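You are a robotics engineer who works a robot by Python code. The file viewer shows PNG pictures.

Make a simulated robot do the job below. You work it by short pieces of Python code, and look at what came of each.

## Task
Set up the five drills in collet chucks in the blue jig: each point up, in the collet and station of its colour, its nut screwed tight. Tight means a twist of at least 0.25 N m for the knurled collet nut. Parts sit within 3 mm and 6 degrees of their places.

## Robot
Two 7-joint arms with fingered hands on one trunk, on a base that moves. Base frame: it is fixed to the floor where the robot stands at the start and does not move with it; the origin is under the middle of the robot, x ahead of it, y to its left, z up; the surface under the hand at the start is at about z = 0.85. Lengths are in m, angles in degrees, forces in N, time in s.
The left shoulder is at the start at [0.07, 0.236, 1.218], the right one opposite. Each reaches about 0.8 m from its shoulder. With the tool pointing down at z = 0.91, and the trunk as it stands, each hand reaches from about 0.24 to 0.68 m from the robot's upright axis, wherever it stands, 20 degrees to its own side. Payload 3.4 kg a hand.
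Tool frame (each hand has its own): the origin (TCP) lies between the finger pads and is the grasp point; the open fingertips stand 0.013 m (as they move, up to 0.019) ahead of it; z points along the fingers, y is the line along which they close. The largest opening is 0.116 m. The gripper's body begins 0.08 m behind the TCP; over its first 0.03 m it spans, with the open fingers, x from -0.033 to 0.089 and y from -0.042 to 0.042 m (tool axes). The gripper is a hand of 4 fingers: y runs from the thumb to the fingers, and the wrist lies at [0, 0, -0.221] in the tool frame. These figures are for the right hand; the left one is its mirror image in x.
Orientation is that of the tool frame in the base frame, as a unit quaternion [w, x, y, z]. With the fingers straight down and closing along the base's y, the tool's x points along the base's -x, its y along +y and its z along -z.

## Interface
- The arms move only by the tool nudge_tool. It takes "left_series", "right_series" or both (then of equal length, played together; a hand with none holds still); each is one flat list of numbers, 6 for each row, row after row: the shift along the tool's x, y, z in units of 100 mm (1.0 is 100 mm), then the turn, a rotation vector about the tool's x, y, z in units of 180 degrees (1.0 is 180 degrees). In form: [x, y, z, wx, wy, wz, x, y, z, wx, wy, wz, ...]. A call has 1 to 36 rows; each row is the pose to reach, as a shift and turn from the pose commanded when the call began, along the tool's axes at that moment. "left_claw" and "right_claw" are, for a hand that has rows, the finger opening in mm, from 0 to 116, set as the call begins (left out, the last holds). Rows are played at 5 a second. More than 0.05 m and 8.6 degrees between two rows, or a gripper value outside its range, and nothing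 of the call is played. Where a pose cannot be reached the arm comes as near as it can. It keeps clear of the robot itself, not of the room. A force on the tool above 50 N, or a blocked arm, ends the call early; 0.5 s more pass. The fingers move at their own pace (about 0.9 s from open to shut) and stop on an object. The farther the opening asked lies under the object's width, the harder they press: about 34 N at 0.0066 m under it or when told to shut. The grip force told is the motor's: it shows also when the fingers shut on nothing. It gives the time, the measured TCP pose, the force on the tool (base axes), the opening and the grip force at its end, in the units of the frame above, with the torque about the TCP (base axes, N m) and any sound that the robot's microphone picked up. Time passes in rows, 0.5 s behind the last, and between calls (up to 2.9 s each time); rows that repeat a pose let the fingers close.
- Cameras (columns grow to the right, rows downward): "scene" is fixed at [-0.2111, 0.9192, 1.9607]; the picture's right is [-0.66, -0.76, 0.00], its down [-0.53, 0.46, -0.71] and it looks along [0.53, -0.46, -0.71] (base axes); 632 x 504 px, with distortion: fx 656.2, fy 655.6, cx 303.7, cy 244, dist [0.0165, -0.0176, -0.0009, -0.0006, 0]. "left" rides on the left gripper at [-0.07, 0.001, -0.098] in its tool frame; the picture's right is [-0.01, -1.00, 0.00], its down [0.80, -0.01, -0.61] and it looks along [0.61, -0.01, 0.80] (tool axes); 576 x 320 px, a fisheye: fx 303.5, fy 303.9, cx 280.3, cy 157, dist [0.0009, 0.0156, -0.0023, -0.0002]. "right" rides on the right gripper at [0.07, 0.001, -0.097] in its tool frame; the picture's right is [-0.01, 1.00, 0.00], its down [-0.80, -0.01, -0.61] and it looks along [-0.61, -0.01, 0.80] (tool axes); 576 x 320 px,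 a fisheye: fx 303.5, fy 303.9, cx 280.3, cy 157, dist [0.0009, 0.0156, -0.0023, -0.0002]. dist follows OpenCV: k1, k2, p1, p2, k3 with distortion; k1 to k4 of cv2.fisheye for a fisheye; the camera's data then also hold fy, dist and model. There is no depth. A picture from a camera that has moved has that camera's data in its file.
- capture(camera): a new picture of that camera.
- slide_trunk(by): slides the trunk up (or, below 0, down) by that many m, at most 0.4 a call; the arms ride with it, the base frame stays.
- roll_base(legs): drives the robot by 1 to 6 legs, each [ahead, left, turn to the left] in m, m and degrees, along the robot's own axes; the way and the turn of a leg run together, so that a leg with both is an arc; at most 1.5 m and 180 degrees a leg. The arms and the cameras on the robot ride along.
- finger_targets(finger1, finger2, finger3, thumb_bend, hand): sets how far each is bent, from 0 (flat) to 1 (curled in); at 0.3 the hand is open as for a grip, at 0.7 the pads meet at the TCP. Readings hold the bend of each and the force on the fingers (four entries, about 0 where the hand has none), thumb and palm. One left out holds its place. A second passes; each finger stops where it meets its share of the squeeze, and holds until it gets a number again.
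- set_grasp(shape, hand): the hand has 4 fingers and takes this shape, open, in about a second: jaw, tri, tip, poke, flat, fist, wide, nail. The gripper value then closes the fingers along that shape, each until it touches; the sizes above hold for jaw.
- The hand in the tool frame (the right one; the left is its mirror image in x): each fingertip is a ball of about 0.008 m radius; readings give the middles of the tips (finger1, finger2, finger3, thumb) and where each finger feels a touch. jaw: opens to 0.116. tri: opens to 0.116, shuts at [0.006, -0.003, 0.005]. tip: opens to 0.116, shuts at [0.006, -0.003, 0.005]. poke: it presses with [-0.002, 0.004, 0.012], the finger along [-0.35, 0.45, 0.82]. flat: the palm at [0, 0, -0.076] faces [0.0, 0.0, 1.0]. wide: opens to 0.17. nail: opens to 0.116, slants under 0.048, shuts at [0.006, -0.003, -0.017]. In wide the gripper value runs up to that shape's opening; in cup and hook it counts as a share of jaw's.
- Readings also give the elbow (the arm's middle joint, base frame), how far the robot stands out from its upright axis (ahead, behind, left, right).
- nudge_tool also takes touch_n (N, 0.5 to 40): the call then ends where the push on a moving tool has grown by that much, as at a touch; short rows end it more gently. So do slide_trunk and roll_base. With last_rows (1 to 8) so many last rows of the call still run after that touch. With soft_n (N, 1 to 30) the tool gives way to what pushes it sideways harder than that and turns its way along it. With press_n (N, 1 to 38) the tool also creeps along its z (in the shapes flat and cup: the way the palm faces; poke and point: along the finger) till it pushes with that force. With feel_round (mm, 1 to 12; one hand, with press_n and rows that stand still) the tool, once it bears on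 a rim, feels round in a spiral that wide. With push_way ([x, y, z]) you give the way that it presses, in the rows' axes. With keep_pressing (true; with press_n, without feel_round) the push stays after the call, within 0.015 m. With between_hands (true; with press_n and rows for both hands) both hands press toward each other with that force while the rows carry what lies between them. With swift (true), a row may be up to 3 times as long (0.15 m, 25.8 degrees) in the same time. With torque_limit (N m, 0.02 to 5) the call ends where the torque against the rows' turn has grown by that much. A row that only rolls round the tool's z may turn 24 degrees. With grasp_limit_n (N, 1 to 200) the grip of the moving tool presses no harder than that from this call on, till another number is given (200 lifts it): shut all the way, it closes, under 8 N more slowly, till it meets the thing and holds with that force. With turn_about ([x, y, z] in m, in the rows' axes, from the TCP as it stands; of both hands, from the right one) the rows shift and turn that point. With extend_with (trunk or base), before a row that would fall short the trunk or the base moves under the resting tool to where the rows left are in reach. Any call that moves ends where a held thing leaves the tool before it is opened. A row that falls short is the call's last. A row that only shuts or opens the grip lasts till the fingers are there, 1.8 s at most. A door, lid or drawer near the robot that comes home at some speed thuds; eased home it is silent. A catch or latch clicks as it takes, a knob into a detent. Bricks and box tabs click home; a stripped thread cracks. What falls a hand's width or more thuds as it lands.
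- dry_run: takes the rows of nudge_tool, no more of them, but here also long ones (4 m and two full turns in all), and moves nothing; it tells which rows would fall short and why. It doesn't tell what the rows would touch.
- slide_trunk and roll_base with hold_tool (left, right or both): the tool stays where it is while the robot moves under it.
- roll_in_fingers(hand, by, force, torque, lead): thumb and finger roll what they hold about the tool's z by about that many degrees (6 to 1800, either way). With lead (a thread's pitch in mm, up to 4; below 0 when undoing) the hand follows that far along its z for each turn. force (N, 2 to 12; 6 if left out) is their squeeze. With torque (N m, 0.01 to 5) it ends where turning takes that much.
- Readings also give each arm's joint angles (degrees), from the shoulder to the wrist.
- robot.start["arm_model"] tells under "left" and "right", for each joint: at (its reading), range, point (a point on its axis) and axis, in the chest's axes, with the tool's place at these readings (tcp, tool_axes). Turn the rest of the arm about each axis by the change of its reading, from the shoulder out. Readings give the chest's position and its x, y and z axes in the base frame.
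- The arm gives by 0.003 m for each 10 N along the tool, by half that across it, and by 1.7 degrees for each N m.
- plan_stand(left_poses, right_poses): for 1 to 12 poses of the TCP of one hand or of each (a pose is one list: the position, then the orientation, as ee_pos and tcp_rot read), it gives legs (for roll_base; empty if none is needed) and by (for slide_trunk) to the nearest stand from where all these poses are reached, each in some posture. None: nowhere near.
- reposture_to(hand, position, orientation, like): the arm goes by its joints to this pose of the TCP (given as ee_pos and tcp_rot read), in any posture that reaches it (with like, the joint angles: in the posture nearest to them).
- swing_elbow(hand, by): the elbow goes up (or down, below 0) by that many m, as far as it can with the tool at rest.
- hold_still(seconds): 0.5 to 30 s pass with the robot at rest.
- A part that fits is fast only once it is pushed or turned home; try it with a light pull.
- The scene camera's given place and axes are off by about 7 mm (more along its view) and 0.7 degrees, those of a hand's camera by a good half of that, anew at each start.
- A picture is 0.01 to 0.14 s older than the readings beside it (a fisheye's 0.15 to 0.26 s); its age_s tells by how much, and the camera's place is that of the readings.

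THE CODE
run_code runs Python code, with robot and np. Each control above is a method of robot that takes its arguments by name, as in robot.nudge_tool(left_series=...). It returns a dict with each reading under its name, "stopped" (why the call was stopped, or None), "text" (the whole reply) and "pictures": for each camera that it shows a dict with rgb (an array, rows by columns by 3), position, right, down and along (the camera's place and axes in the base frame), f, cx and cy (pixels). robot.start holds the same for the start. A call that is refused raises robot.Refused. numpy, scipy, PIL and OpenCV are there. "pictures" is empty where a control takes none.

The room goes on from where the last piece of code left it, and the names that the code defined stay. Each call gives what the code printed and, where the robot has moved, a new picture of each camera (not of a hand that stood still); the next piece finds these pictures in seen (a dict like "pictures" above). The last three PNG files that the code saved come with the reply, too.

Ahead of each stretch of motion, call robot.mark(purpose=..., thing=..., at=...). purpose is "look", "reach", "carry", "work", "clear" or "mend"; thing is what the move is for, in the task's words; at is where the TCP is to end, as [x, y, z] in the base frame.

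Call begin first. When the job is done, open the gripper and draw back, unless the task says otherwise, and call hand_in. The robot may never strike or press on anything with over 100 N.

Request:
begin()

```text
The code runs in /workdir/runs/start0.
t: 0.0
left_ee_pos: [0.3471, 0.4653, 1.1405]
left_tcp_rot: [-0.001, 0.0, 1.0, 0.0]
left_force: [0.2, -0.3, 0.1]
left_ft_torque: [0.0, 0.0, -0.01]
left_gripper_width: 0.116
left_grasp_force: 0.1
left_shape: jaw
left_bend: [0.3, 0.3, 0.3, 0.3]
left_finger forces: [0.1, 0.1, 0.0, 0.0, 0.1, 0.0]
left_fingertips: [[-0.0185, 0.0664, 0.0051], [0.0188, 0.0663, 0.0052], [0.0191, -0.0661, 0.0049], [-0.0192, -0.0658, 0.0055]]
left_joint angles: [30.6, 112.3, -17.8, 108.4, -67.2, 97.1, -79.5]
left_elbow: [0.0445, 0.4918, 1.3167]
right_ee_pos: [0.4095, 0.0514, 1.2992]
right_tcp_rot: [-0.001, 0.0, 1.0, -0.001]
right_force: [0.0, -0.2, -0.6]
right_ft_torque: [0.01, 0.0, -0.03]
right_gripper_width: 0.1157
right_grasp_force: 0.0
right_shape: jaw
right_bend: [0.3, 0.3, 0.3, 0.3]
right_finger forces: [0.0, 0.0, 0.0, 0.0, 0.0, 0.0]
right_fingertips: [[0.0191, 0.0665, 0.0049], [-0.0193, 0.066, 0.0044], [-0.0187, -0.0662, 0.0053], [0.0192, -0.0656, 0.0047]]
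right_joint angles: [125.4, -2.9, -78.6, 57.0, 117.1, -115.1, -20.4]
right_elbow: [0.2859, -0.1944, 1.3803]
trunk travel left (down, up): [-0.725, 0.215]
robot x, y, heading: [0.0011, -0.0032, -0.1]
stands out: [0.454, 0.263, 0.561, 0.289]
chest position: [0.0027, 0.0021, 1.2181]
chest axes: [[1.0, 0.0, -0.002], [0.0, 1.0, -0.0019], [0.002, 0.0019, 1.0]]
at 0 s; pictures: scene, right, left
```

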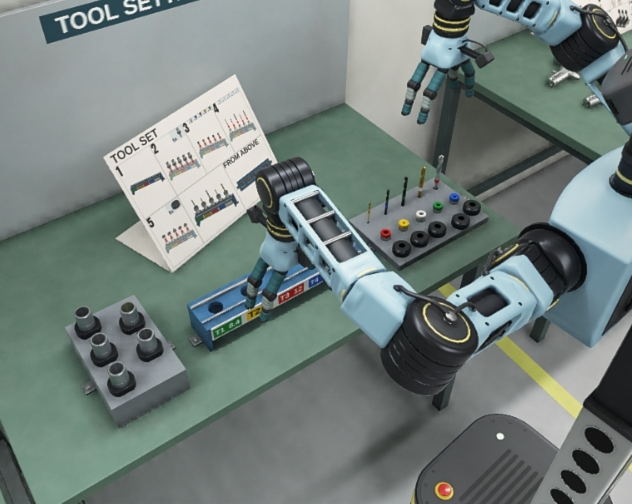

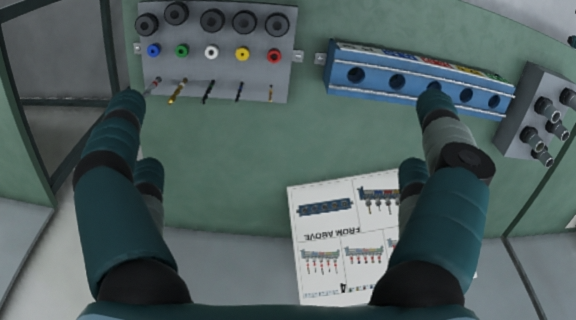

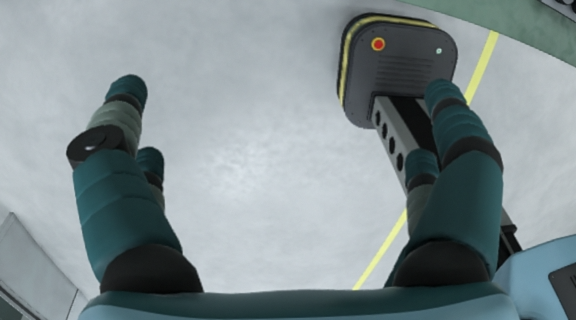

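```python
from PIL import Image
import cv2, json
print(robot.start.keys())
P=robot.start['pictures']
for k,v in P.items():
    print(k,{a:b for a,b in v.items() if a!='rgb'})
def save(img,name,box=None,s=3):
    im=Image.fromarray(img)
    if box: im=im.crop(box)
    im=im.resize((int(im.width*s),int(im.height*s)),Image.BICUBIC)
    im.save(name)
save(P['scene']['rgb'],'a.png',(90,60,300,280),5)
save(P['scene']['rgb'],'b.png',(340,140,510,280),6)
save(P['scene']['rgb'],'c.png',(50,230,350,440),4)
print(robot.start['arm_model'])
```

```text
dict_keys(['stopped', 'text', 't', 'left_ee_pos', 'left_tcp_rot', 'left_force', 'left_ft_torque', 'left_gripper_width', 'left_grasp_force', 'left_shape', 'left_bend', 'left_finger forces', 'left_fingertips', 'left_joint angles', 'left_elbow', 'right_ee_pos', 'right_tcp_rot', 'right_force', 'right_ft_torque', 'right_gripper_width', 'right_grasp_force', 'right_shape', 'right_bend', 'right_finger forces', 'right_fingertips', 'right_joint angles', 'right_elbow', 'trunk travel left (down, up)', 'robot x, y, heading', 'stands out', 'chest position', 'chest axes', 'pictures', 'arm_model'])
scene {'position': array([-0.2111,  0.9192,  1.9607]), 'right': array([-0.6553, -0.7554,  0.    ]), 'down': array([-0.5337,  0.463 , -0.7076]), 'along': array([ 0.5346, -0.4637, -0.7066]), 'f': 656.2, 'cx': 303.7, 'cy': 244.0, 'fy': 655.6, 'dist': array([ 0.0165, -0.0176, -0.0009, -0.0006,  0.    ]), 'model': 'radial', 'age_s': 0.019}
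right {'position': array([0.3384, 0.0518, 1.3954]), 'right': array([ 9.7e-03,  1.0e+00, -7.0e-04]), 'down': array([ 0.796 , -0.0072,  0.6053]), 'along': array([ 0.6053, -0.0064, -0.796 ]), 'f': 303.5, 'cx': 280.3, 'cy': 157.0, 'fy': 303.9, 'dist': array([ 0.0009,  0.0156, -0.0023, -0.0002]), 'model': 'fisheye', 'age_s': 0.193}
left {'position': array([0.4172, 0.4668, 1.2384]), 'right': array([ 0.0076, -1.    , -0.001 ]), 'down': array([-0.7936, -0.0066,  0.6083]), 'along': array([-0.6083, -0.0039, -0.7937]), 'f': 303.5, 'cx': 280.3, 'cy': 157.0, 'fy': 303.9, 'dist': array([ 0.0009,  0.0156, -0.0023, -0.0002]), 'model': 'fisheye', 'age_s': 0.211}
{'left': {'at': [30.55, 112.27, -17.82, 108.36, -67.2, 97.13, -79.47], 'range': [[-66.0, 170.0], [-23.0, 147.0], [-147.0, 147.0], [2.0, 144.0], [-164.0, 164.0], [-115.0, 115.0], [-172.0, 172.0]], 'point': [[0.0675, 0.1669, 0.0005], [0.0675, 0.2338, 0.0007], [0.0517, 0.3097, 0.0275], [0.0423, 0.4901, 0.0972], [0.1404, 0.4986, 0.1206], [0.3417, 0.4611, 0.1468], [0.3419, 0.4613, 0.0918]], 'axis': [[0.0, -1.0, -0.0019], [0.8601, -0.0009, 0.5101], [0.1933, -0.9248, -0.3277], [0.1862, 0.3625, -0.9132], [-0.9752, 0.1817, -0.1267], [0.1828, 0.9832, 0.0031], [-0.003, -0.0026, 1.0]], 'slides': [False, False, False, False, False, False, False], 'tcp': [0.3424, 0.4617, -0.0746], 'tool_axes': [[-1.0, 0.0, -0.003], [-0.0001, 1.0, 0.0026], [0.003, 0.0026, -1.0]]}, 'right': {'at': [125.35, -2.91, -78.62, 56.96, 117.05, -115.14, -20.35], 'range': [[-66.0, 170.0], [-23.0, 147.0], [-147.0, 147.0], [2.0, 144.0], [-164.0, 164.0], [-115.0, 115.0], [-172.0, 172.0]], 'point': [[0.0675, -0.1715, -0.0001], [0.0675, -0.2384, -0.0002], [0.1343, -0.2343, 0.0473], [0.2856, -0.1967, 0.1621], [0.338, -0.1285, 0.2155], [0.4027, 0.0464, 0.3039], [0.4029, 0.0466,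 0.2489]], 'axis': [[0.0, -1.0, -0.0019], [0.5803, 0.0015, -0.8144], [0.8134, 0.0496, 0.5796], [-0.5607, -0.1985, 0.8039], [0.3136, 0.8476, 0.428], [0.9375, -0.348, 0.0022], [0.0033, 0.0026, -1.0]], 'slides': [False, False, False, False, False, False, False], 'tcp': [0.4034, 0.047, 0.0825], 'tool_axes': [[-1.0, 0.0002, -0.0033], [0.0002, 1.0, 0.0026], [0.0033, 0.0026, -1.0]]}}
at 0 s; pictures: a.png, b.png, c.png
```

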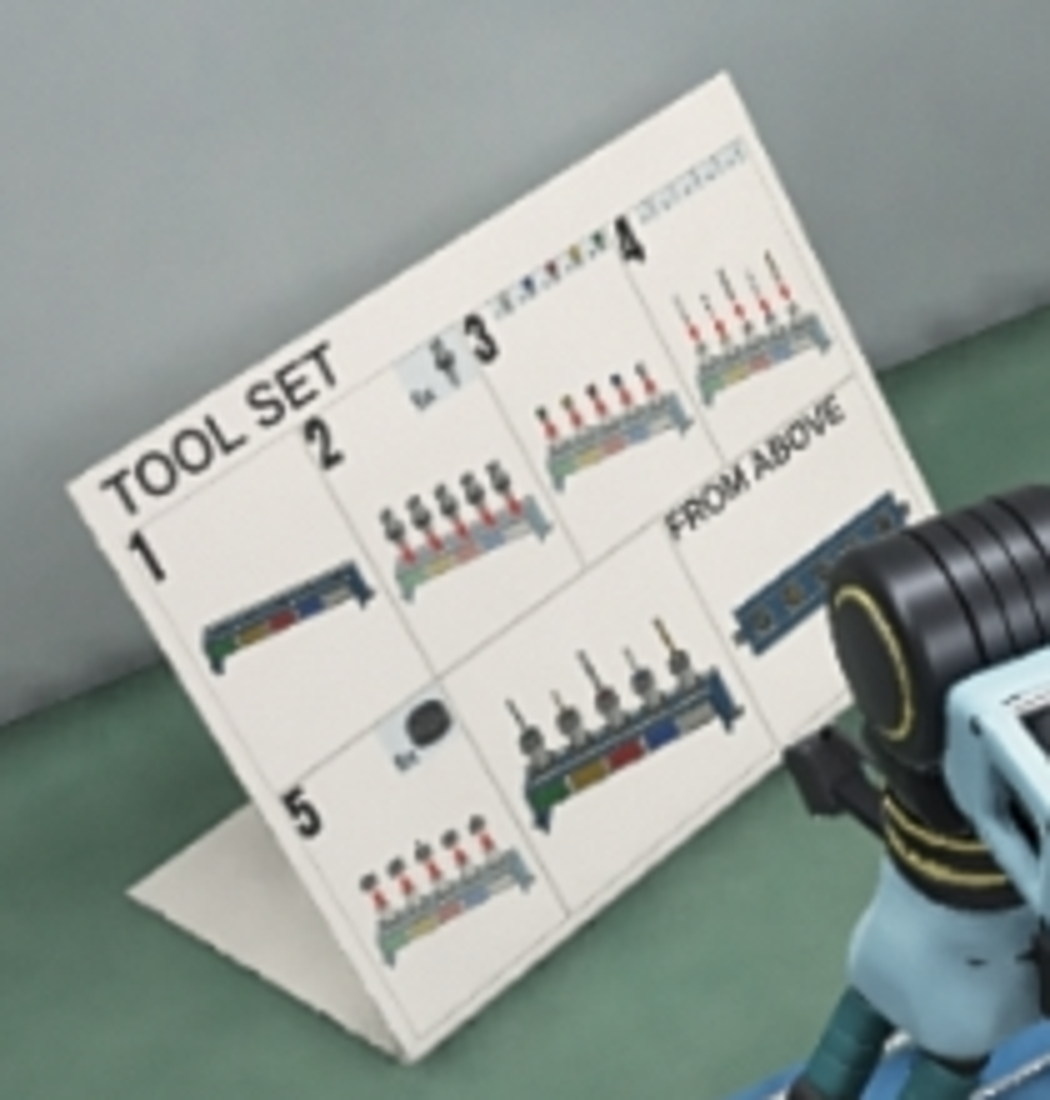

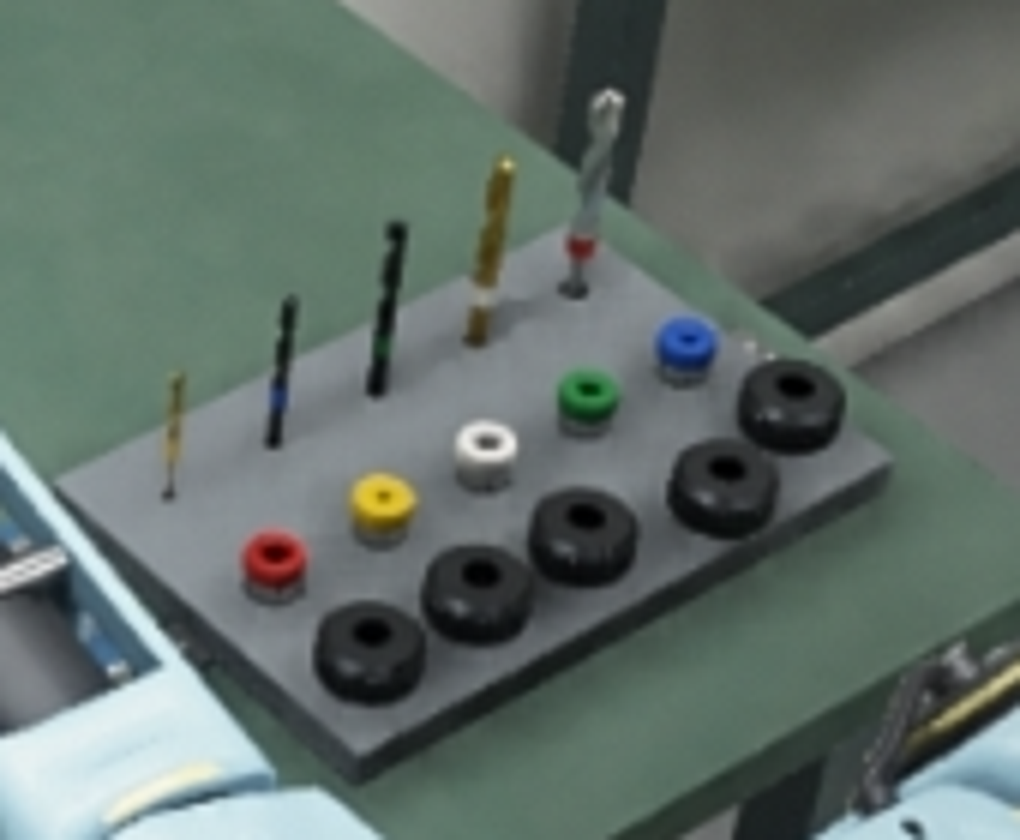

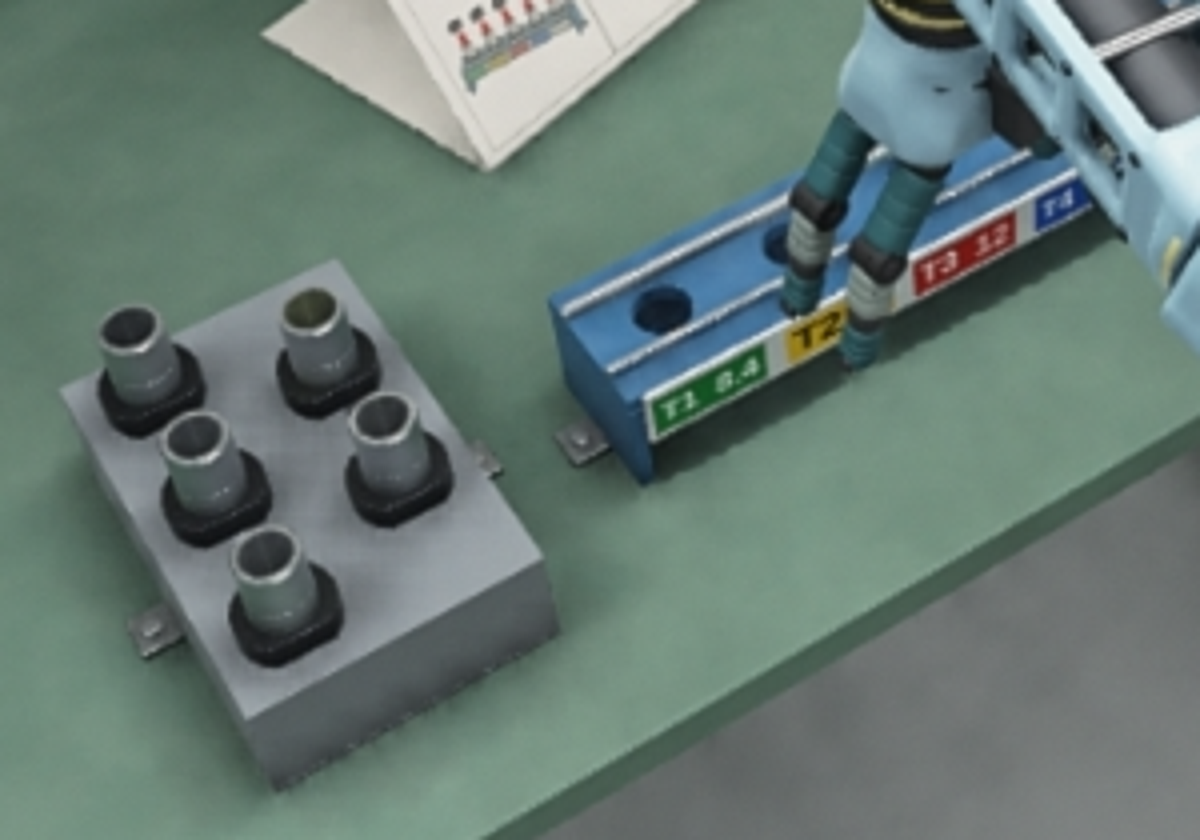

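```python
save(P['right']['rgb'],'a.png',(120,0,320,120),7)
save(P['right']['rgb'],'b.png',(300,10,576,180),5)
save(P['right']['rgb'][::-1,::-1].copy(),'c.png',(90,0,300,160),6)
```

```text
at 0 s; pictures: a.png, b.png, c.png
```

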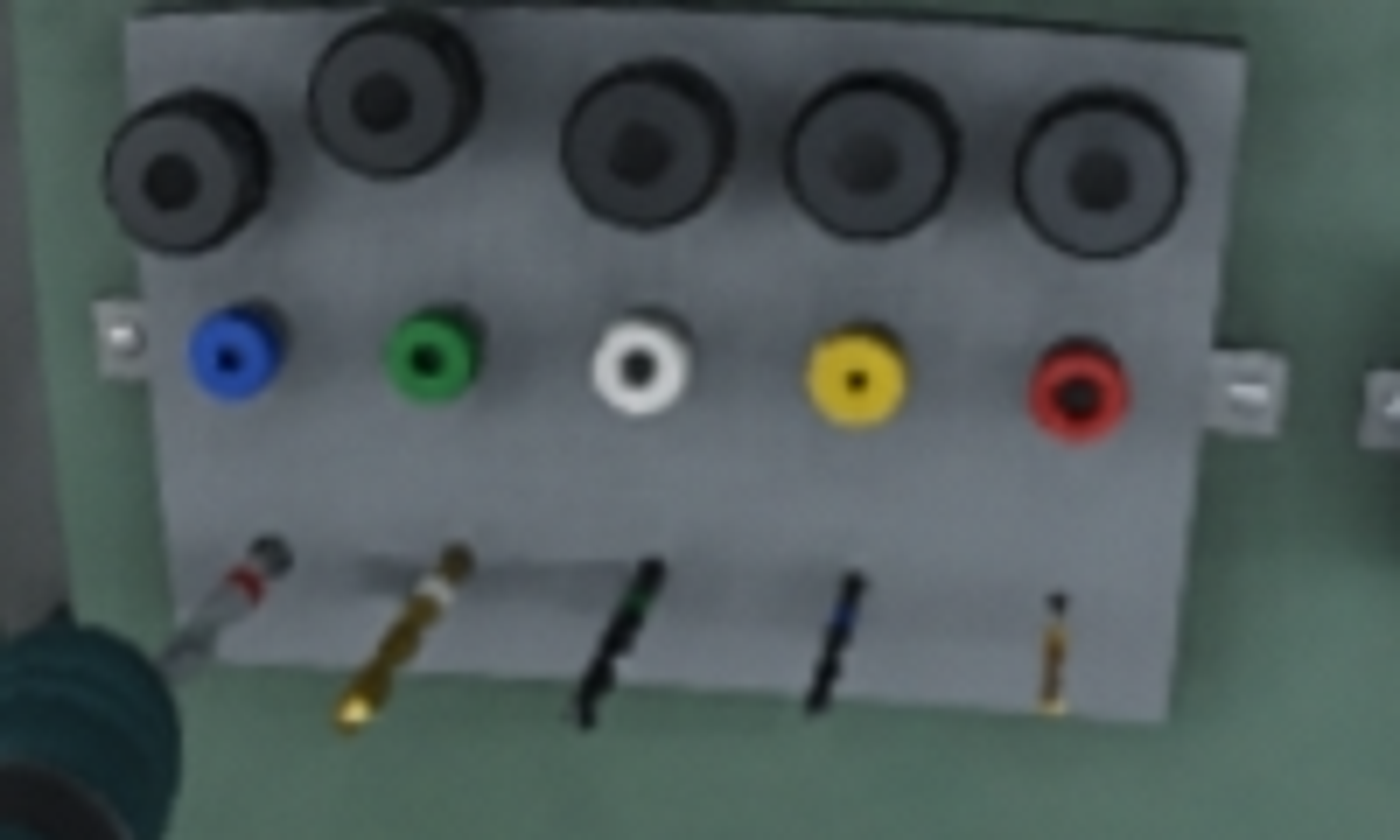

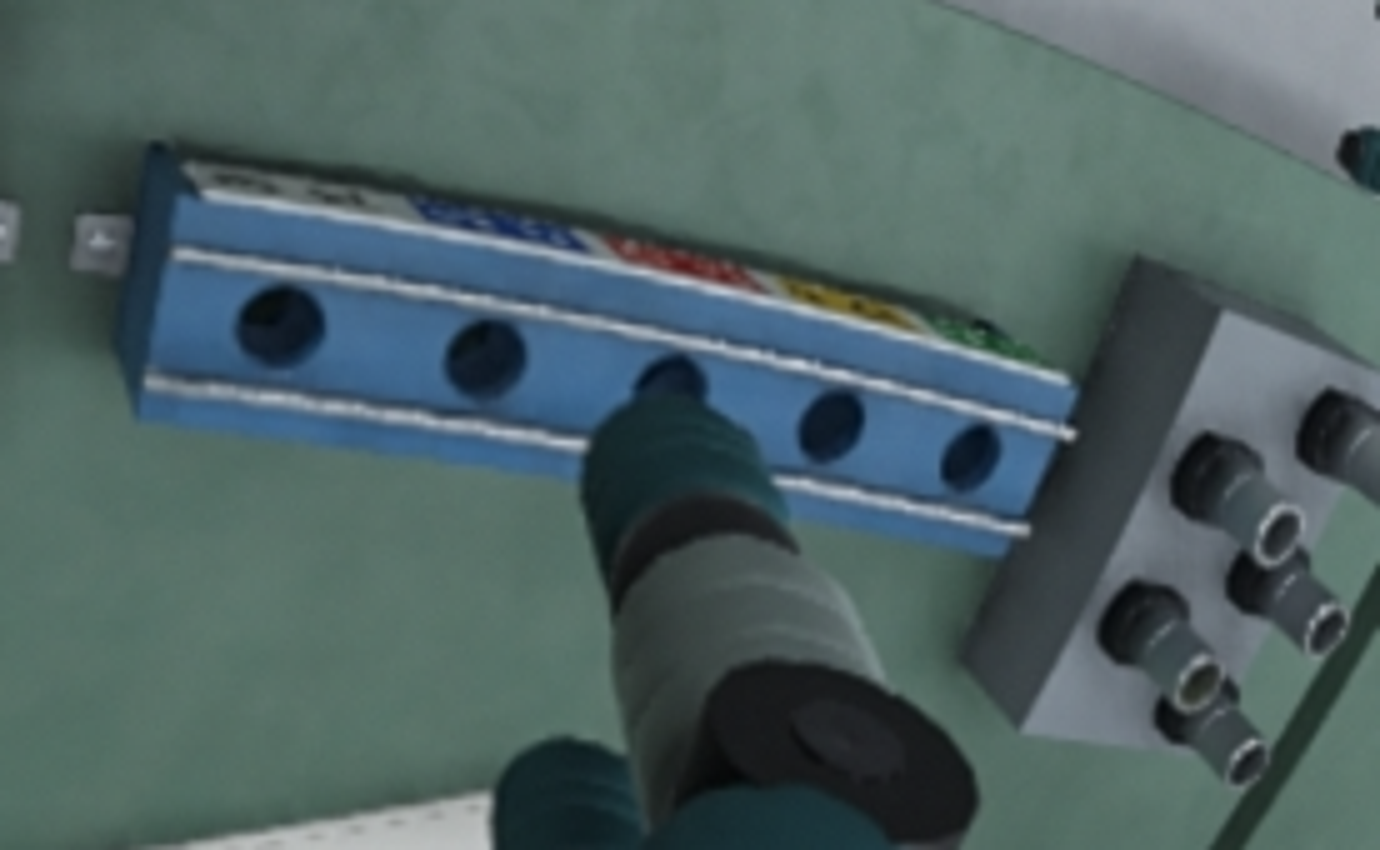

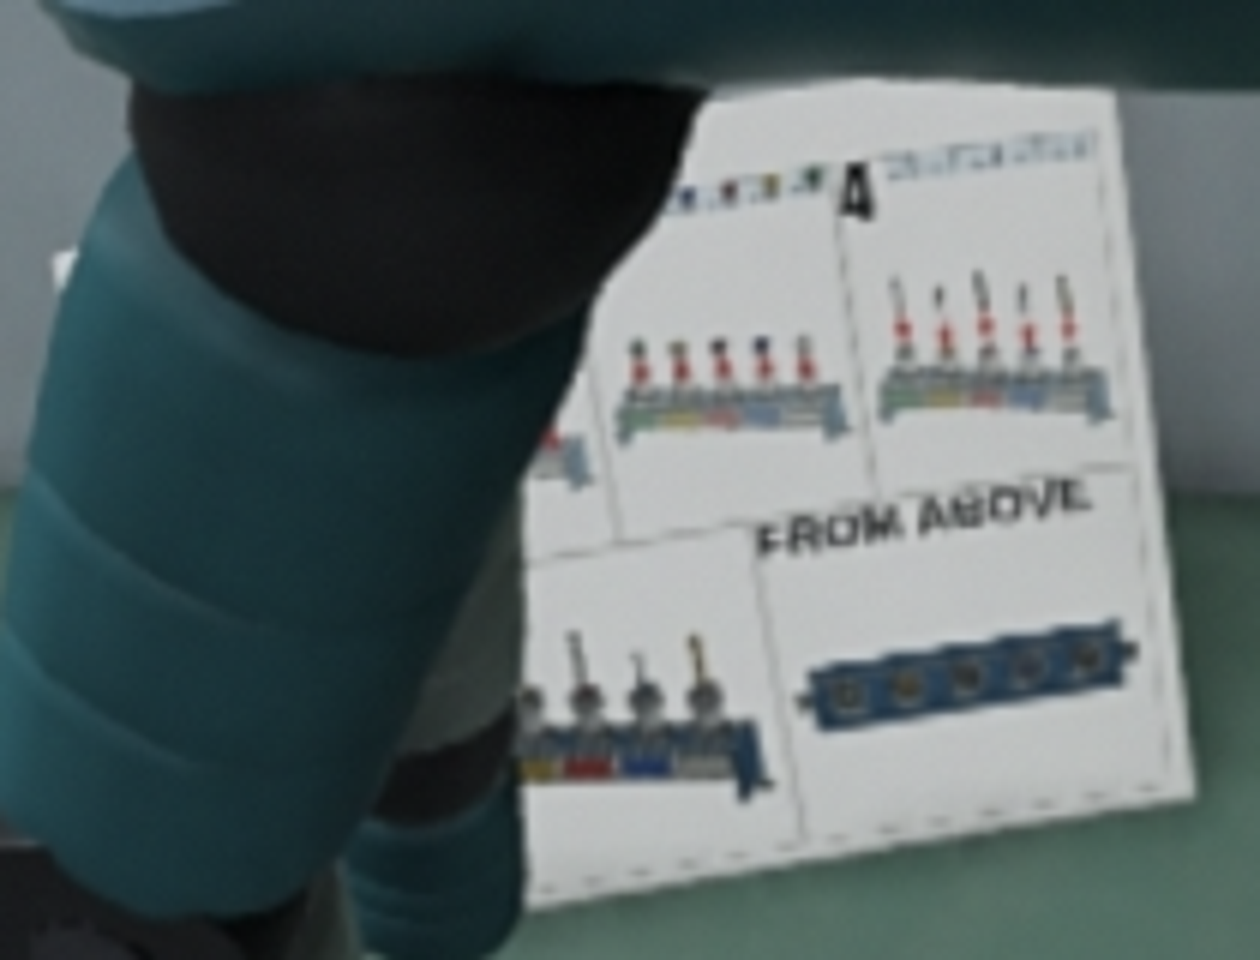

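```python
from scipy.spatial.transform import Rotation as Rot
from scipy.optimize import least_squares
np.set_printoptions(precision=4,suppress=True,linewidth=160)
def K(c): return np.array([[c['f'],0,c['cx']],[0,c['fy'],c['cy']],[0,0,1.]])
def Rc(c):
    M=np.array([c['right'],c['down'],c['along']]).T
    U,_,Vt=np.linalg.svd(M); return U@Vt
def ray(c,uv):
    p=np.array(uv,float).reshape(-1,1,2)
    if c['model']=='fisheye': n=cv2.fisheye.undistortPoints(p,K(c),np.array(c['dist'][:4]))
    else: n=cv2.undistortPoints(p,K(c),np.array(c['dist']))
    n=n.reshape(-1,2); d=np.c_[n,np.ones(len(n))]@Rc(c).T
    d/=np.linalg.norm(d,axis=1)[:,None]
    return d[0] if np.ndim(uv)==1 else d
def proj(c,X):
    X=np.array(X,float); q=(X.reshape(-1,3)-c['position'])@Rc(c)
    if c['model']=='fisheye':
        r=np.hypot(q[:,0],q[:,1]); th=np.arctan2(r,q[:,2]); k=c['dist']
        td=th*(1+k[0]*th**2+k[1]*th**4+k[2]*th**6+k[3]*th**8)
        s=td/np.maximum(r,1e-12)
        uv=np.c_[c['f']*q[:,0]*s+c['cx'],c['fy']*q[:,1]*s+c['cy']]
    else:
        uv=cv2.projectPoints(q.reshape(-1,1,3),np.zeros(3),np.zeros(3),K(c),np.array(c['dist']))[0].reshape(-1,2)
    return uv[0] if X.ndim==1 else uv
def onz(c,uv,z):
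    d=ray(c,uv); 
    if d.ndim==1: return c['position']+d*(z-c['position'][2])/d[2]
    return c['position']+d*((z-c['position'][2])/d[:,2])[:,None]
def tri(obs):
    A=np.zeros((3,3));b=np.zeros(3)
    for c,uv in obs:
        d=ray(c,uv);M=np.eye(3)-np.outer(d,d);A+=M;b+=M@c['position']
    X=np.linalg.solve(A,b)
    return X,[np.round(proj(c,X)-uv,1) for c,uv in obs]
def cp(box,s,x,y): return np.array([box[0]+(x+.5)/s-.5,box[1]+(y+.5)/s-.5])
S0=P['scene'];R0=P['right']
sb=lambda x,y:cp((340,140),6,x,y); sc=lambda x,y:cp((50,230),4,x,y)
ra=lambda x,y:cp((120,0),7,x,y); rb=lambda x,y:cp((300,10),5,x,y)
pairs={'c_red':(sb(274,553),ra(1078,398)),'c_yel':(sb(383,496),ra(857,381)),'c_wh':(sb(487,441),ra(638,369)),'c_gr':(sb(589,388),ra(428,361)),'c_bl':(sb(688,338),ra(229,359)),
'n1':(sb(372,632),ra(1101,181)),'n2':(sb(481,573),ra(867,161)),'n3':(sb(587,516),ra(639,152)),'n4':(sb(727,467),ra(381,103)),'n5':(sb(795,386),ra(171,182)),
'dyb':(sb(168,494),ra(1058,601)),'dbb':(sb(273,443),ra(853,583)),'dgb':(sb(376,391),ra(652,571)),'dwb':(sb(476,340),ra(456,561)),'drb':(sb(573,290),ra(270,555)),
'dyt':(sb(178,372),ra(1051,710)),'dbt':(sb(291,297),ra(817,708)),'dgt':(sb(397,224),ra(583,720)),'dwt':(sb(506,160),ra(350,716)),
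'trayA':(sb(57,484),ra(1168,720)),'trayB':(sb(358,757),ra(1246,52)),'trayC':(sb(892,457),ra(127,20)),
'h1':(sc(662,309),rb(970,457)),
'b1':(sc(311,308),rb(1199,680)),'b2':(sc(384,415),rb(1279,533)),'b3':(sc(130,327),rb(1246,763)),'b4':(sc(193,435),rb(1325,629)),
'blkA':(sc(335,260),rb(1021,733)),'blkB':(sc(543,558),rb(1222,311)),'blkBb':(sc(558,634),rb(1139,256)),
'jigA':(sc(549,300),rb(1003,555))}
T0={}
for k,(a,b) in pairs.items():
    X,e=tri([(S0,a),(R0,b)]);T0[k]=X;print(k,X,e)
```

```text
c_red [0.5086 0.0383 0.882 ] [array([0.2, 0.1]), array([0.1, 0.3])]
c_yel [ 0.5018 -0.0167  0.8841] [array([0.2, 0.1]), array([0.1, 0.3])]
c_wh [ 0.4956 -0.0718  0.8852] [array([0.3, 0.1]), array([0.2, 0.3])]
c_gr [ 0.4888 -0.1261  0.887 ] [array([0.3, 0.1]), array([0.2, 0.3])]
c_bl [ 0.4827 -0.1809  0.8872] [array([0.2, 0. ]), array([0.2, 0.2])]
n1 [0.4511 0.0447 0.8859] [array([0.1, 0. ]), array([0. , 0.1])]
n2 [ 0.4445 -0.0106  0.8871] [array([0.2, 0.1]), array([0.1, 0.2])]
n3 [ 0.4384 -0.0656  0.8883] [array([0.1, 0. ]), array([0.1, 0.1])]
n4 [ 0.4197 -0.1284  0.8898] [array([0.1, 0. ]), array([0.1, 0.1])]
n5 [ 0.4327 -0.1872  0.8903] [array([0.1, 0. ]), array([0.1, 0.1])]
dyb [0.5729 0.0312 0.8641] [array([0.3, 0.2]), array([0.1, 0.4])]
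dbb [ 0.5669 -0.0243  0.8631] [array([0.4, 0.2]), array([0.2, 0.5])]
dgb [ 0.5606 -0.0794  0.8641] [array([0.4, 0.2]), array([0.2, 0.5])]
dwb [ 0.5541 -0.1344  0.8653] [array([0.4, 0.2]), array([0.3, 0.5])]
drb [ 0.5475 -0.1887  0.8673] [array([0.5, 0.2]), array([0.4, 0.5])]
dyt [0.5735 0.0314 0.9297] [array([0.3, 0.3]), array([0.2, 0.6])]
dbt [ 0.5658 -0.0239  0.9424] [array([0.5, 0.4]), array([0.3, 0.8])]
dgt [ 0.5611 -0.0786  0.9537] [array([0.5, 0.3]), array([0.3, 0.7])]
dwt [ 0.5527 -0.1332  0.963 ] [array([0.6, 0.3]), array([0.4, 0.8])]
trayA [0.6088 0.0607 0.8633] [array([-0.1, -0.1]), array([-0. , -0.1])]
trayB [0.4226 0.08   0.8632] [array([-0.1, -0. ]), array([-0. , -0.1])]
trayC [ 0.3911 -0.2021  0.8707] [array([-0.2,  0. ]), array([-0.2, -0.2])]
h1 [0.5626 0.4901 0.9139] [array([-0.2, -0.2]), array([-0. , -0.3])]
b1 [0.6391 0.6398 0.9634] [array([-0.1, -0.2]), array([-0. , -0.2])]
b2 [0.5589 0.6475 0.9643] [array([-0.4, -0.4]), array([-0.1, -0.5])]
b3 [0.6882 0.712  0.9623] [array([-0.4, -0.6]), array([-0. , -0.5])]
b4 [0.6083 0.7209 0.9629] [array([-0.3, -0.4]), array([-0. , -0.4])]
blkA [0.7101 0.5974 0.9066] [array([-0.5, -0.8]), array([-0.1, -0.8])]
blkB [0.4809 0.6198 0.9073] [array([-0.8, -0.8]), array([-0.2, -1. ])]
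blkBb [0.4804 0.6212 0.8441] [array([-1. , -0.9]), array([-0.2, -1.1])]
jigA [0.6078 0.5301 0.9128] [array([-0.5, -0.6]), array([-0.1, -0.7])]
at 0 s; pictures: none, as the robot has not moved
```

```python
import time
for uv in [(478,838),(1198,418)]: print('edge',onz(S0,sc(*uv),0.85))
for uv in [(283,325),(486,358),(672,386),(831,426),(970,457)]: print('hole',onz(R0,rb(*uv),0.914))
print('b5',onz(S0,sc(267,552),0.964))
print('leg',onz(S0,(440,407),0.0),onz(S0,(537,343),0.0))
L0=P['left']
for uv in [(355,15),(405,16),(455,32),(340,70),(345,122)]: print('base',onz(L0,uv,0.2))
for z in np.arange(0.96,0.99,0.005): print(z,proj(S0,[0.5475,-0.1887,z]),sb(606,97))
print(onz(S0,(172,272),0.85),onz(S0,(116,239),0.85))
save(S0['rgb'],'a.png',None,2.2)
save(L0['rgb'],'b.png',None,2.5)
```

```text
edge [0.4067 0.7115 0.85  ]
edge [0.3634 0.2942 0.85  ]
hole [0.5282 0.1799 0.914 ]
hole [0.5372 0.2568 0.914 ]
hole [0.5434 0.3351 0.914 ]
hole [0.5549 0.4128 0.914 ]
hole [0.5632 0.4904 0.914 ]
b5 [0.5255 0.7278 0.964 ]
leg [ 0.3797 -0.2039  0.    ] [ 0.3223 -0.6767  0.    ]
base [0.2322 0.2119 0.2   ]
base [0.248  0.0286 0.2   ]
base [ 0.2174 -0.1897  0.2   ]
base [0.0232 0.2466 0.2   ]
base [-0.1989  0.2022  0.2   ]
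0.96 [440.9175 159.3446] [440.5833 155.75  ]
0.965 [441.2181 157.7278] [440.5833 155.75  ]
0.97 [441.52   156.1038] [440.5833 155.75  ]
0.975 [441.8233 154.4727] [440.5833 155.75  ]
0.98 [442.1279 152.8344] [440.5833 155.75  ]
0.985 [442.4339 151.1887] [440.5833 155.75  ]
0.99 [442.7412 149.5358] [440.5833 155.75  ]
[0.7584 0.4783 0.85  ] [0.9383 0.5209 0.85  ]
at 0 s; pictures: a.png, b.png
```

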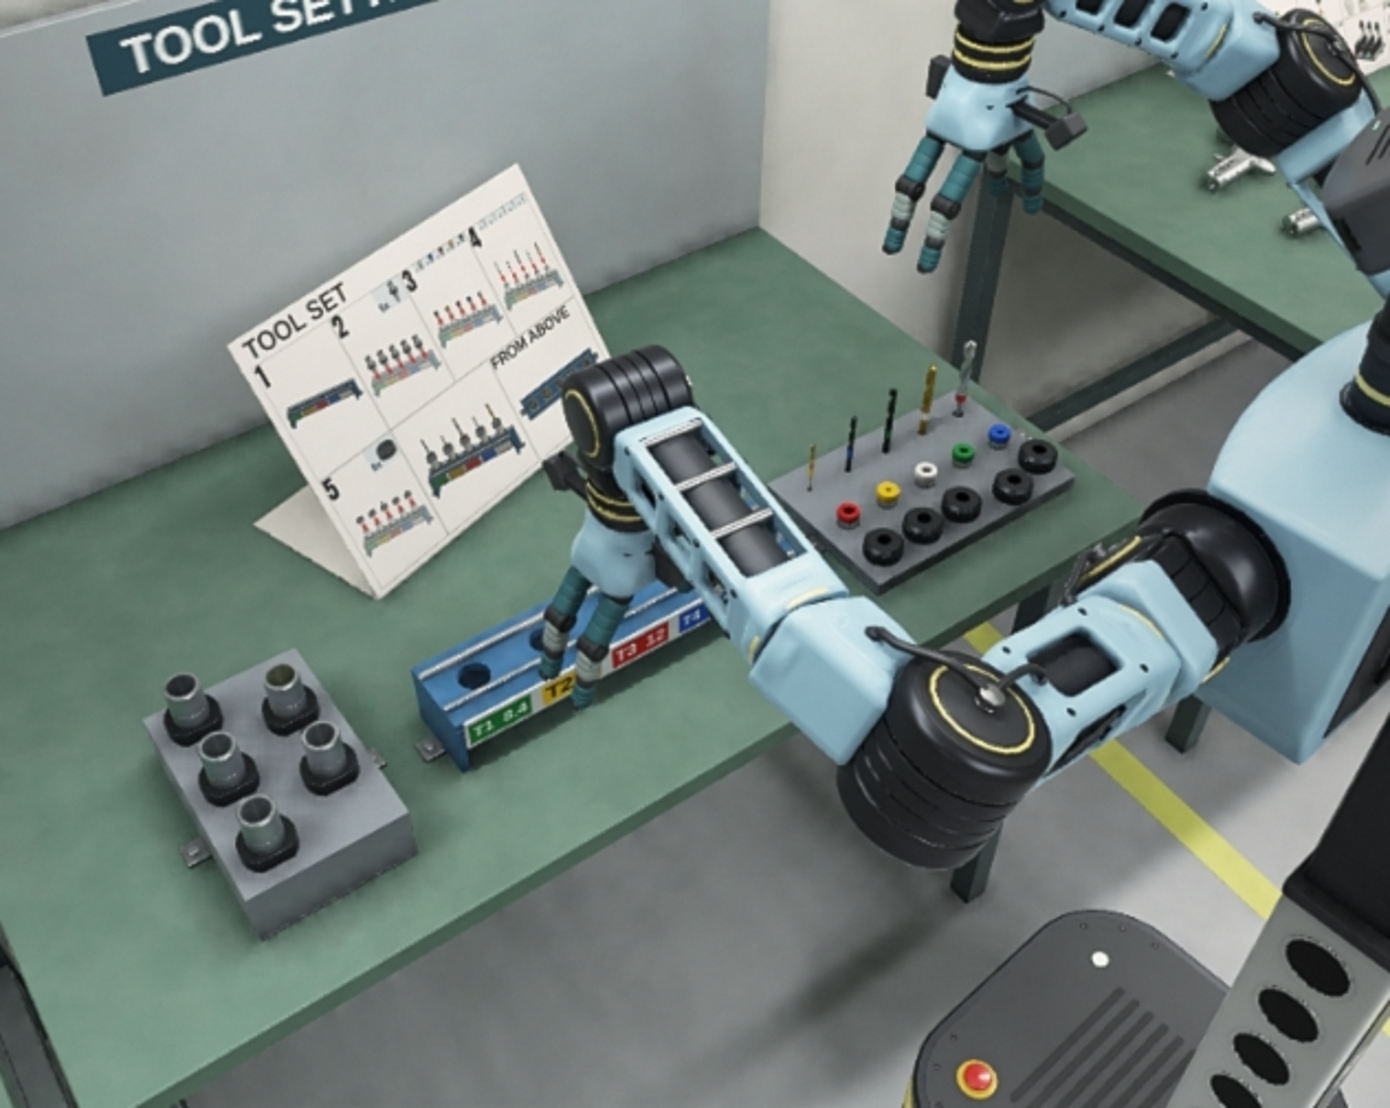

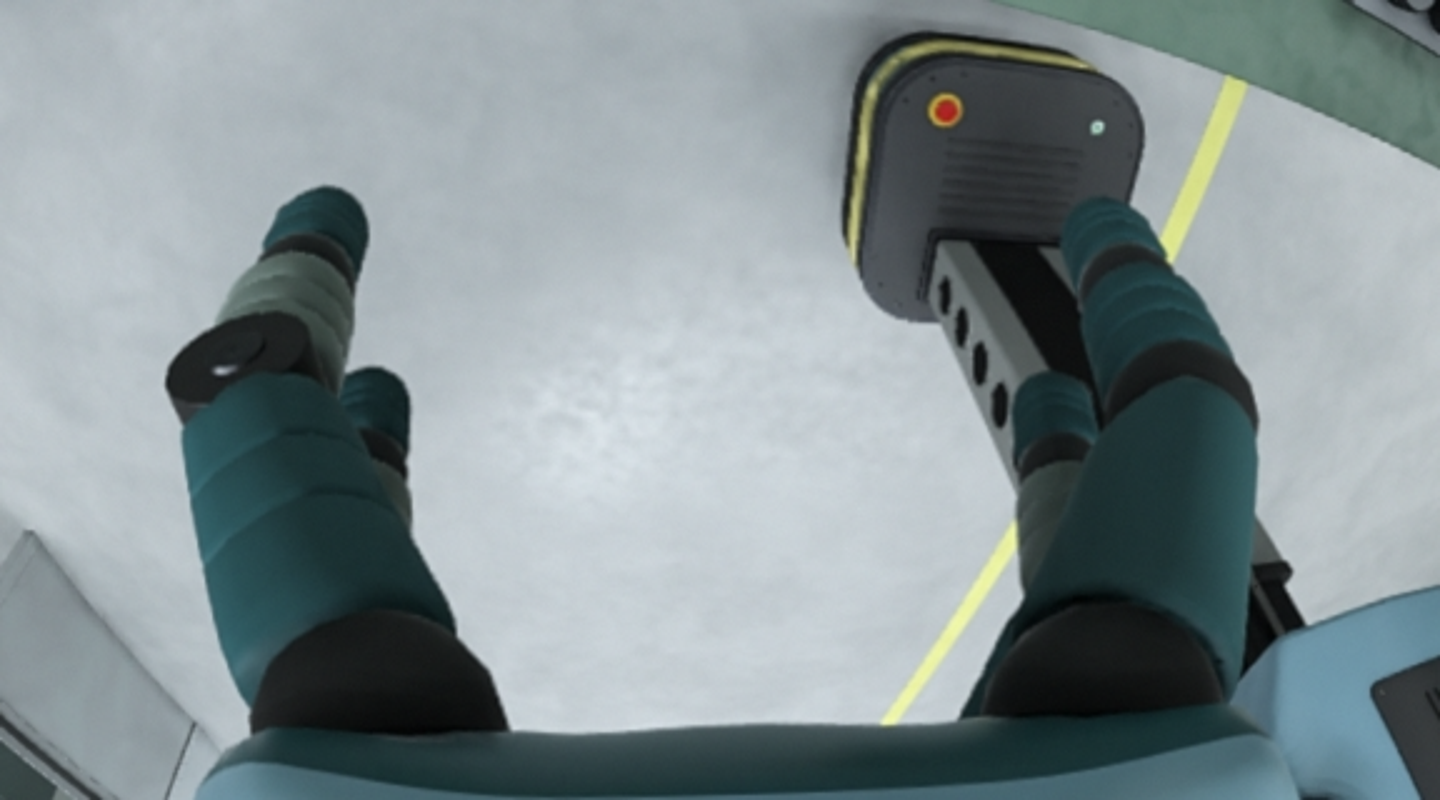

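```python
AM=robot.start['arm_model']
def fk(h,q):
    m=AM[h];R=np.eye(3);t=np.zeros(3);pts=[]
    for i in range(7):
        a=np.array(m['axis'][i]);a=a/np.linalg.norm(a);p=np.array(m['point'][i])
        pts.append(R@p+t)
        Ri=Rot.from_rotvec(a*np.radians(q[i]-m['at'][i])).as_matrix()
        t=R@(p-Ri@p)+t;R=R@Ri
    return R@np.array(m['tcp'])+t,R@np.array(m['tool_axes']).T,pts
def Rz(d): return Rot.from_euler('z',d,degrees=True).as_matrix()
RD=np.diag([-1.,1,-1])
def down(yaw): return Rz(yaw)@RD
def ik(h,stand,p,R,q0=None,zc=1.218):
    B=Rz(stand[2]);pl=B.T@(np.array(p)-[stand[0],stand[1],zc]);Rl=B.T@R
    m=AM[h];lo,hi=np.array(m['range']).T
    q0=np.clip(np.array(q0 if q0 is not None else m['at']),lo+1,hi-1)
    def f(q):
        a,b,_=fk(h,q)
        return np.r_[(a-pl)*1000,Rot.from_matrix(b@Rl.T).as_rotvec()*300,0.3*((q-(lo+hi)/2)/((hi-lo)/2))**4]
    r=least_squares(f,q0,bounds=(lo,hi))
    return np.round(r.x),round(float(np.linalg.norm(r.fun[:6])),1),round(float(np.min(np.r_[r.x-lo,hi-r.x])))
H=[onz(R0,rb(*uv),0.914) for uv in [(970,457),(831,426),(672,386),(486,358),(283,325)]]
A_=(0.132,0.287,-6)
for n,p in [('b3',T0['b3']),('b5',[.5255,.728,.96]),('T1',H[0]),('T5',H[4])]:
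    for z in (0.95,1.06): print('L',n,z,ik('left',A_,[p[0],p[1],z],down(-6)))
for B_ in [(0.18,0.44,-6),(0.17,0.42,3),(0.19,0.42,5)]:
  print(B_)
  for n,p in [('drb',T0['drb']),('n1',T0['n1']),('n5',T0['n5']),('T1',H[0]),('T5',H[4])]:
    for z in (0.88 if n[0]!='T' else 0.96,1.1): print('R',n,z,ik('right',B_,[p[0],p[1],z],down(-6)))
```

```text
L b3 0.95 (array([ 85.,  66., -92.,  69., -89.,  83., -86.]), 0.0, 32)
L b3 1.06 (array([-44., 128.,  25.,  69., -55.,  78., -93.]), 0.0, 19)
L b5 0.95 (array([ 16., 109., -38., 111., -79.,  65., -81.]), 0.0, 33)
L b5 1.06 (array([ 24., 117., -30., 111., -68.,  78., -84.]), 0.0, 30)
L T1 0.95 (array([-48., 130.,  31., 119., -76.,  58., -39.]), 0.0, 17)
L T1 1.06 (array([-34., 126.,  37., 118., -65.,  74., -44.]), 0.0, 21)
L T5 0.95 (array([-66., 147.,  63., 121., -80.,  56.,  -8.]), 129.6, 0)
L T5 1.06 (array([-66., 147.,  78., 117., -72.,  71.,  -9.]), 109.4, 0)
(0.18, 0.44, -6)
R drb 0.88 (array([  60.,   76.,  -73.,   65.,   89.,  -75., -102.]), 0.0, 40)
R drb 1.1 (array([ 116.,   78., -103.,   67.,   90., -104., -102.]), 0.0, 11)
R n1 0.88 (array([  4., 100., -33., 130.,  79., -61., -51.]), 0.0, 14)
R n1 1.1 (array([ 30., 117., -19., 131., 117., -85., -62.]), 0.0, 13)
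R n5 0.88 (array([  40.,  101.,  -70.,   89.,  100.,  -62., -102.]), 0.0, 46)
R n5 1.1 (array([  30.,  118.,  -36.,   90.,  114.,  -87., -106.]), 0.0, 28)
R T1 0.96 (array([ 92.,  -0., -99.,  89.,  93., -81.,  -1.]), 0.0, 23)
R T1 1.1 (array([113.,  -0., -95.,  86., 114., -87.,  -6.]), 0.0, 23)
R T5 0.96 (array([ 89.,  66., -96., 127.,  85., -85., -28.]), 0.0, 17)
R T5 1.1 (array([ 120.,   63., -103.,  124.,  109.,  -95.,  -30.]), 0.0, 20)
(0.17, 0.42, 3)
R drb 0.88 (array([ 29.,  93., -53.,  75.,  99., -67., -99.]), 0.0, 48)
R drb 1.1 (array([  12.,  114.,  -22.,   76.,  115.,  -87., -102.]), 0.0, 28)
R n1 0.88 (array([ 30., 110., -65., 136.,  77., -55., -46.]), 0.0, 8)
R n1 1.1 (array([ 55., 124., -40., 137., 117., -89., -60.]), 0.0, 7)
R n5 0.88 (array([  50.,  113.,  -87.,   95.,  104.,  -55., -103.]), 0.0, 34)
R n5 1.1 (array([  53.,  126.,  -57.,   96.,  110.,  -89., -105.]), 0.0, 21)
R T1 0.96 (array([  93.,    8., -100.,   93.,   93.,  -81.,    4.]), 0.0, 31)
R T1 1.1 (array([114.,   7., -97.,  90., 114., -87.,  -1.]), 0.0, 28)
R T5 0.96 (array([ 83.,  77., -90., 134.,  84., -86., -24.]), 0.0, 10)
R T5 1.1 (array([ 120.,   74., -101.,  130.,  108.,  -99.,  -24.]), 0.0, 14)
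(0.19, 0.42, 5)
R drb 0.88 (array([  43.,  100.,  -74.,   81.,  103.,  -62., -100.]), 0.0, 47)
R drb 1.1 (array([  28.,  117.,  -38.,   82.,  114.,  -87., -103.]), 0.0, 28)
R n1 0.88 (array([ 35., 116., -75., 140.,  75., -51., -47.]), 0.0, 4)
R n1 1.1 (array([ 68., 129., -50., 141., 116., -93., -61.]), 0.0, 3)
R n5 0.88 (array([  52.,  119.,  -93.,   98.,  105.,  -52., -106.]), 0.0, 28)
R n5 1.1 (array([  62.,  131.,  -63.,   99.,  108.,  -92., -106.]), 0.0, 16)
R T1 0.96 (array([  94.,   10., -101.,  100.,   93.,  -80.,    9.]), 0.0, 33)
R T1 1.1 (array([115.,  11., -96.,  96., 114., -86.,   4.]), 0.0, 29)
R T5 0.96 (array([ 74.,  83., -83., 140.,  83., -86., -22.]), 0.0, 4)
R T5 1.1 (array([ 119.,   80.,  -96.,  136.,  109., -102.,  -22.]), 0.0, 8)
at 0 s; pictures: none, as the robot has not moved
```

```python
for A_ in [(0.132,0.287,-6),(0.11,0.26,-8)]:
  print(A_)
  for n,p in [('b3',T0['b3']),('b5',[.5255,.728,.96]),('T1',H[0]),('T3',H[2]),('T5',H[4])]:
    for z in (0.95,1.06): print('L',n,z,ik('left',A_,[p[0],p[1],z],down(-6),q0=[70,50,-70,90,-90,80,-40]))
def quat(R): q=Rot.from_matrix(R).as_quat(); return [q[3],q[0],q[1],q[2]]
print(robot.plan_stand(left_poses=[[p[0],p[1],z]+quat(down(-6)) for p in (T0['b3'],[.5255,.728],H[4]) for z in (0.95,1.06)]))
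print([a for a in dir(robot) if not a.startswith('_')])
```

```text
(0.132, 0.287, -6)
L b3 0.95 (array([ 85.,  66., -92.,  69., -89.,  83., -86.]), 0.0, 32)
L b3 1.06 (array([ 107.,   65., -103.,   68.,  -84.,   95.,  -87.]), 0.0, 20)
L b5 0.95 (array([ 16., 109., -38., 111., -79.,  65., -81.]), 0.0, 33)
L b5 1.06 (array([ 24., 117., -30., 111., -68.,  78., -84.]), 0.0, 30)
L T1 0.95 (array([ 87.,  66., -96., 119., -95.,  83., -37.]), 0.0, 25)
L T1 1.06 (array([ 112.,   65., -103.,  118.,  -79.,   92.,  -38.]), 0.0, 23)
L T3 0.95 (array([  93.,   36., -102.,  113.,  -91.,   80.,  -14.]), 0.0, 31)
L T3 1.06 (array([ 113.,   36., -103.,  112.,  -73.,   84.,  -17.]), 0.0, 31)
L T5 0.95 (array([  93.,    5., -101.,   89.,  -87.,   79.,   -7.]), 0.0, 28)
L T5 1.06 (array([ 111.,    5., -101.,   88.,  -68.,   82.,  -10.]), 0.0, 28)
(0.11, 0.26, -8)
L b3 0.95 (array([ 85.,  64., -92.,  58., -88.,  83., -94.]), 0.0, 32)
L b3 1.06 (array([ 106.,   63., -103.,   57.,  -85.,   95.,  -95.]), 0.0, 20)
L b5 0.95 (array([ 16., 109., -40., 103., -76.,  65., -87.]), 0.0, 38)
L b5 1.06 (array([ 22., 117., -32., 103., -67.,  78., -90.]), 0.0, 30)
L T1 0.95 (array([ 85.,  71., -93., 116., -95.,  84., -43.]), 0.0, 28)
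L T1 1.06 (array([ 111.,   70., -102.,  115.,  -80.,   94.,  -44.]), 0.0, 21)
L T3 0.95 (array([  92.,   44., -101.,  113.,  -92.,   81.,  -19.]), 0.0, 31)
L T3 1.06 (array([ 112.,   43., -104.,  112.,  -74.,   86.,  -22.]), 0.0, 29)
L T5 0.95 (array([  93.,   13., -102.,   92.,  -87.,   79.,   -9.]), 0.0, 36)
L T5 1.06 (array([ 111.,   12., -102.,   92.,  -69.,   82.,  -12.]), 0.0, 33)
{'stopped': None, 'text': 'legs: [[0.3, 0.15, 0.0]]\nby: 0.0', 'legs': [[0.3, 0.15, 0.0]], 'by': 0.0, 'pictures': {}}
['Refused', 'start']
at 0 s; pictures: scene
```

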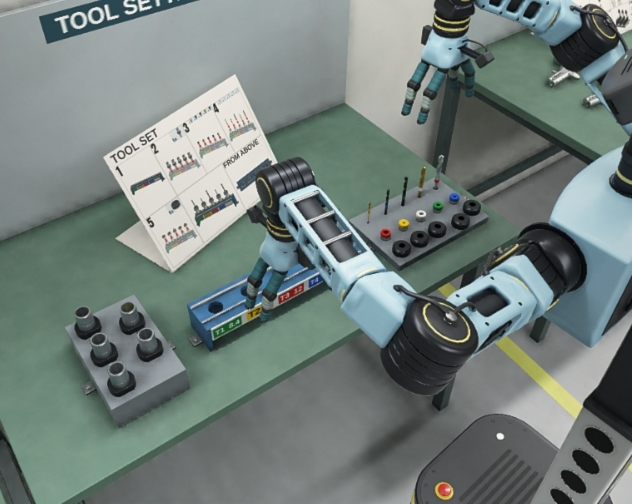

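```python
import pickle
LOG=[];PICS=[]
ST=dict(robot.start)
def Rq(q): return Rot.from_quat([q[1],q[2],q[3],q[0]]).as_matrix()
def pose(h,r=None):
    r=r or ST; return np.array(r[h+'_ee_pos'],float),Rq(r[h+'_tcp_rot'])
def yaw_of(R): return np.degrees(np.arctan2(-R[0,1],R[1,1]))
def upd(r):
    for k,v in r.items():
        if k not in('pictures',): ST[k]=v
    LOG.append({k:v for k,v in r.items() if k!='pictures'})
    return r
def show(h,r=None,tips=False):
    r=r or ST;p,R=pose(h,r)
    print(h,'t',r.get('t'),'pos',p,'yaw %.1f'%yaw_of(R),'z',R[:,2].round(3),'F',r[h+'_force'],'T',r[h+'_ft_torque'],'w',r[h+'_gripper_width'],'g',r[h+'_grasp_force'],'q',r[h+'_joint angles'],'stop',r.get('stopped'))
    if tips: print('   tips',r[h+'_fingertips'],'ff',r[h+'_finger forces'],'bend',r[h+'_bend'])
def grab(cam,tag=''):
    r=robot.capture(camera=cam);c=dict(r['pictures'][cam]);c['cam']=cam;c['tag']=tag
    for k in r:
        if k!='pictures' and k not in('text','stopped'): ST[k]=r[k]
    if cam!='scene': c['tp'],c['tR']=pose(cam);c['tips']=np.array(ST[cam+'_fingertips'])
    c['id']=len(PICS);PICS.append(c);return c
for cam in('scene','right','left'):
    c=grab(cam,'start');print(cam,np.abs(c['rgb'].astype(float)-P[cam]['rgb']).mean(),c['position']-P[cam]['position'])
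print(robot.capture(camera='left')['text'])
robot.mark(purpose='reach',thing='chuck bodies',at=[0.526,0.71,1.14])
r=upd(robot.roll_base(legs=[[0.115,0.288,-6]]));print(r['text'])
```

```text
scene 0.7997507283504119 [0. 0. 0.]
right 1.9762297453703703 [0. 0. 0.]
left 9.691420717592592 [0. 0. 0.]
taken
t: 2.7
left_ee_pos: [0.5227, 0.7136, 1.1389]
left_tcp_rot: [-0.002, 0.053, 0.999, -0.002]
left_force: [0.6, 0.4, 0.2]
left_ft_torque: [0.04, -0.03, -0.02]
left_gripper_width: 0.116
left_grasp_force: 0.0
left_shape: jaw
left_bend: [0.3, 0.3, 0.3, 0.3]
left_finger forces: [0.0, 0.0, 0.1, 0.1, 0.0, 0.0]
left_fingertips: [[-0.0185, 0.0664, 0.0051], [0.0188, 0.0663, 0.0052], [0.0191, -0.0661, 0.0049], [-0.0192, -0.0658, 0.0055]]
left_joint angles: [30.4, 112.2, -17.7, 108.3, -67.1, 97.2, -79.5]
left_elbow: [0.2256, 0.7717, 1.3165]
right_ee_pos: [0.5405, 0.2935, 1.2978]
right_tcp_rot: [0.0, 0.053, 0.999, -0.002]
right_force: [-0.7, 0.5, 0.2]
right_ft_torque: [0.0, 0.01, 0.03]
right_gripper_width: 0.1157
right_grasp_force: 0.1
right_shape: jaw
right_bend: [0.3, 0.3, 0.3, 0.3]
right_finger forces: [0.0, 0.0, 0.0, 0.0, 0.1, 0.1]
right_fingertips: [[0.0191, 0.0665, 0.0049], [-0.0193, 0.066, 0.0044], [-0.0187, -0.0662, 0.0053], [0.0192, -0.0656, 0.0047]]
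right_joint angles: [125.3, -3.1, -78.7, 56.7, 117.0, -115.3, -20.5]
right_elbow: [0.3949, 0.0613, 1.3832]
trunk travel left (down, up): [-0.725, 0.215]
robot x, y, heading: [0.1305, 0.2834, -6.0]
stands out: [0.455, 0.263, 0.562, 0.288]
chest position: [0.1306, 0.2882, 1.2181]
chest axes: [[0.9944, -0.1055, -0.0024], [0.1055, 0.9944, -0.0029], [0.0027, 0.0026, 1.0]]
at 3 s; pictures: scene, right, left
```

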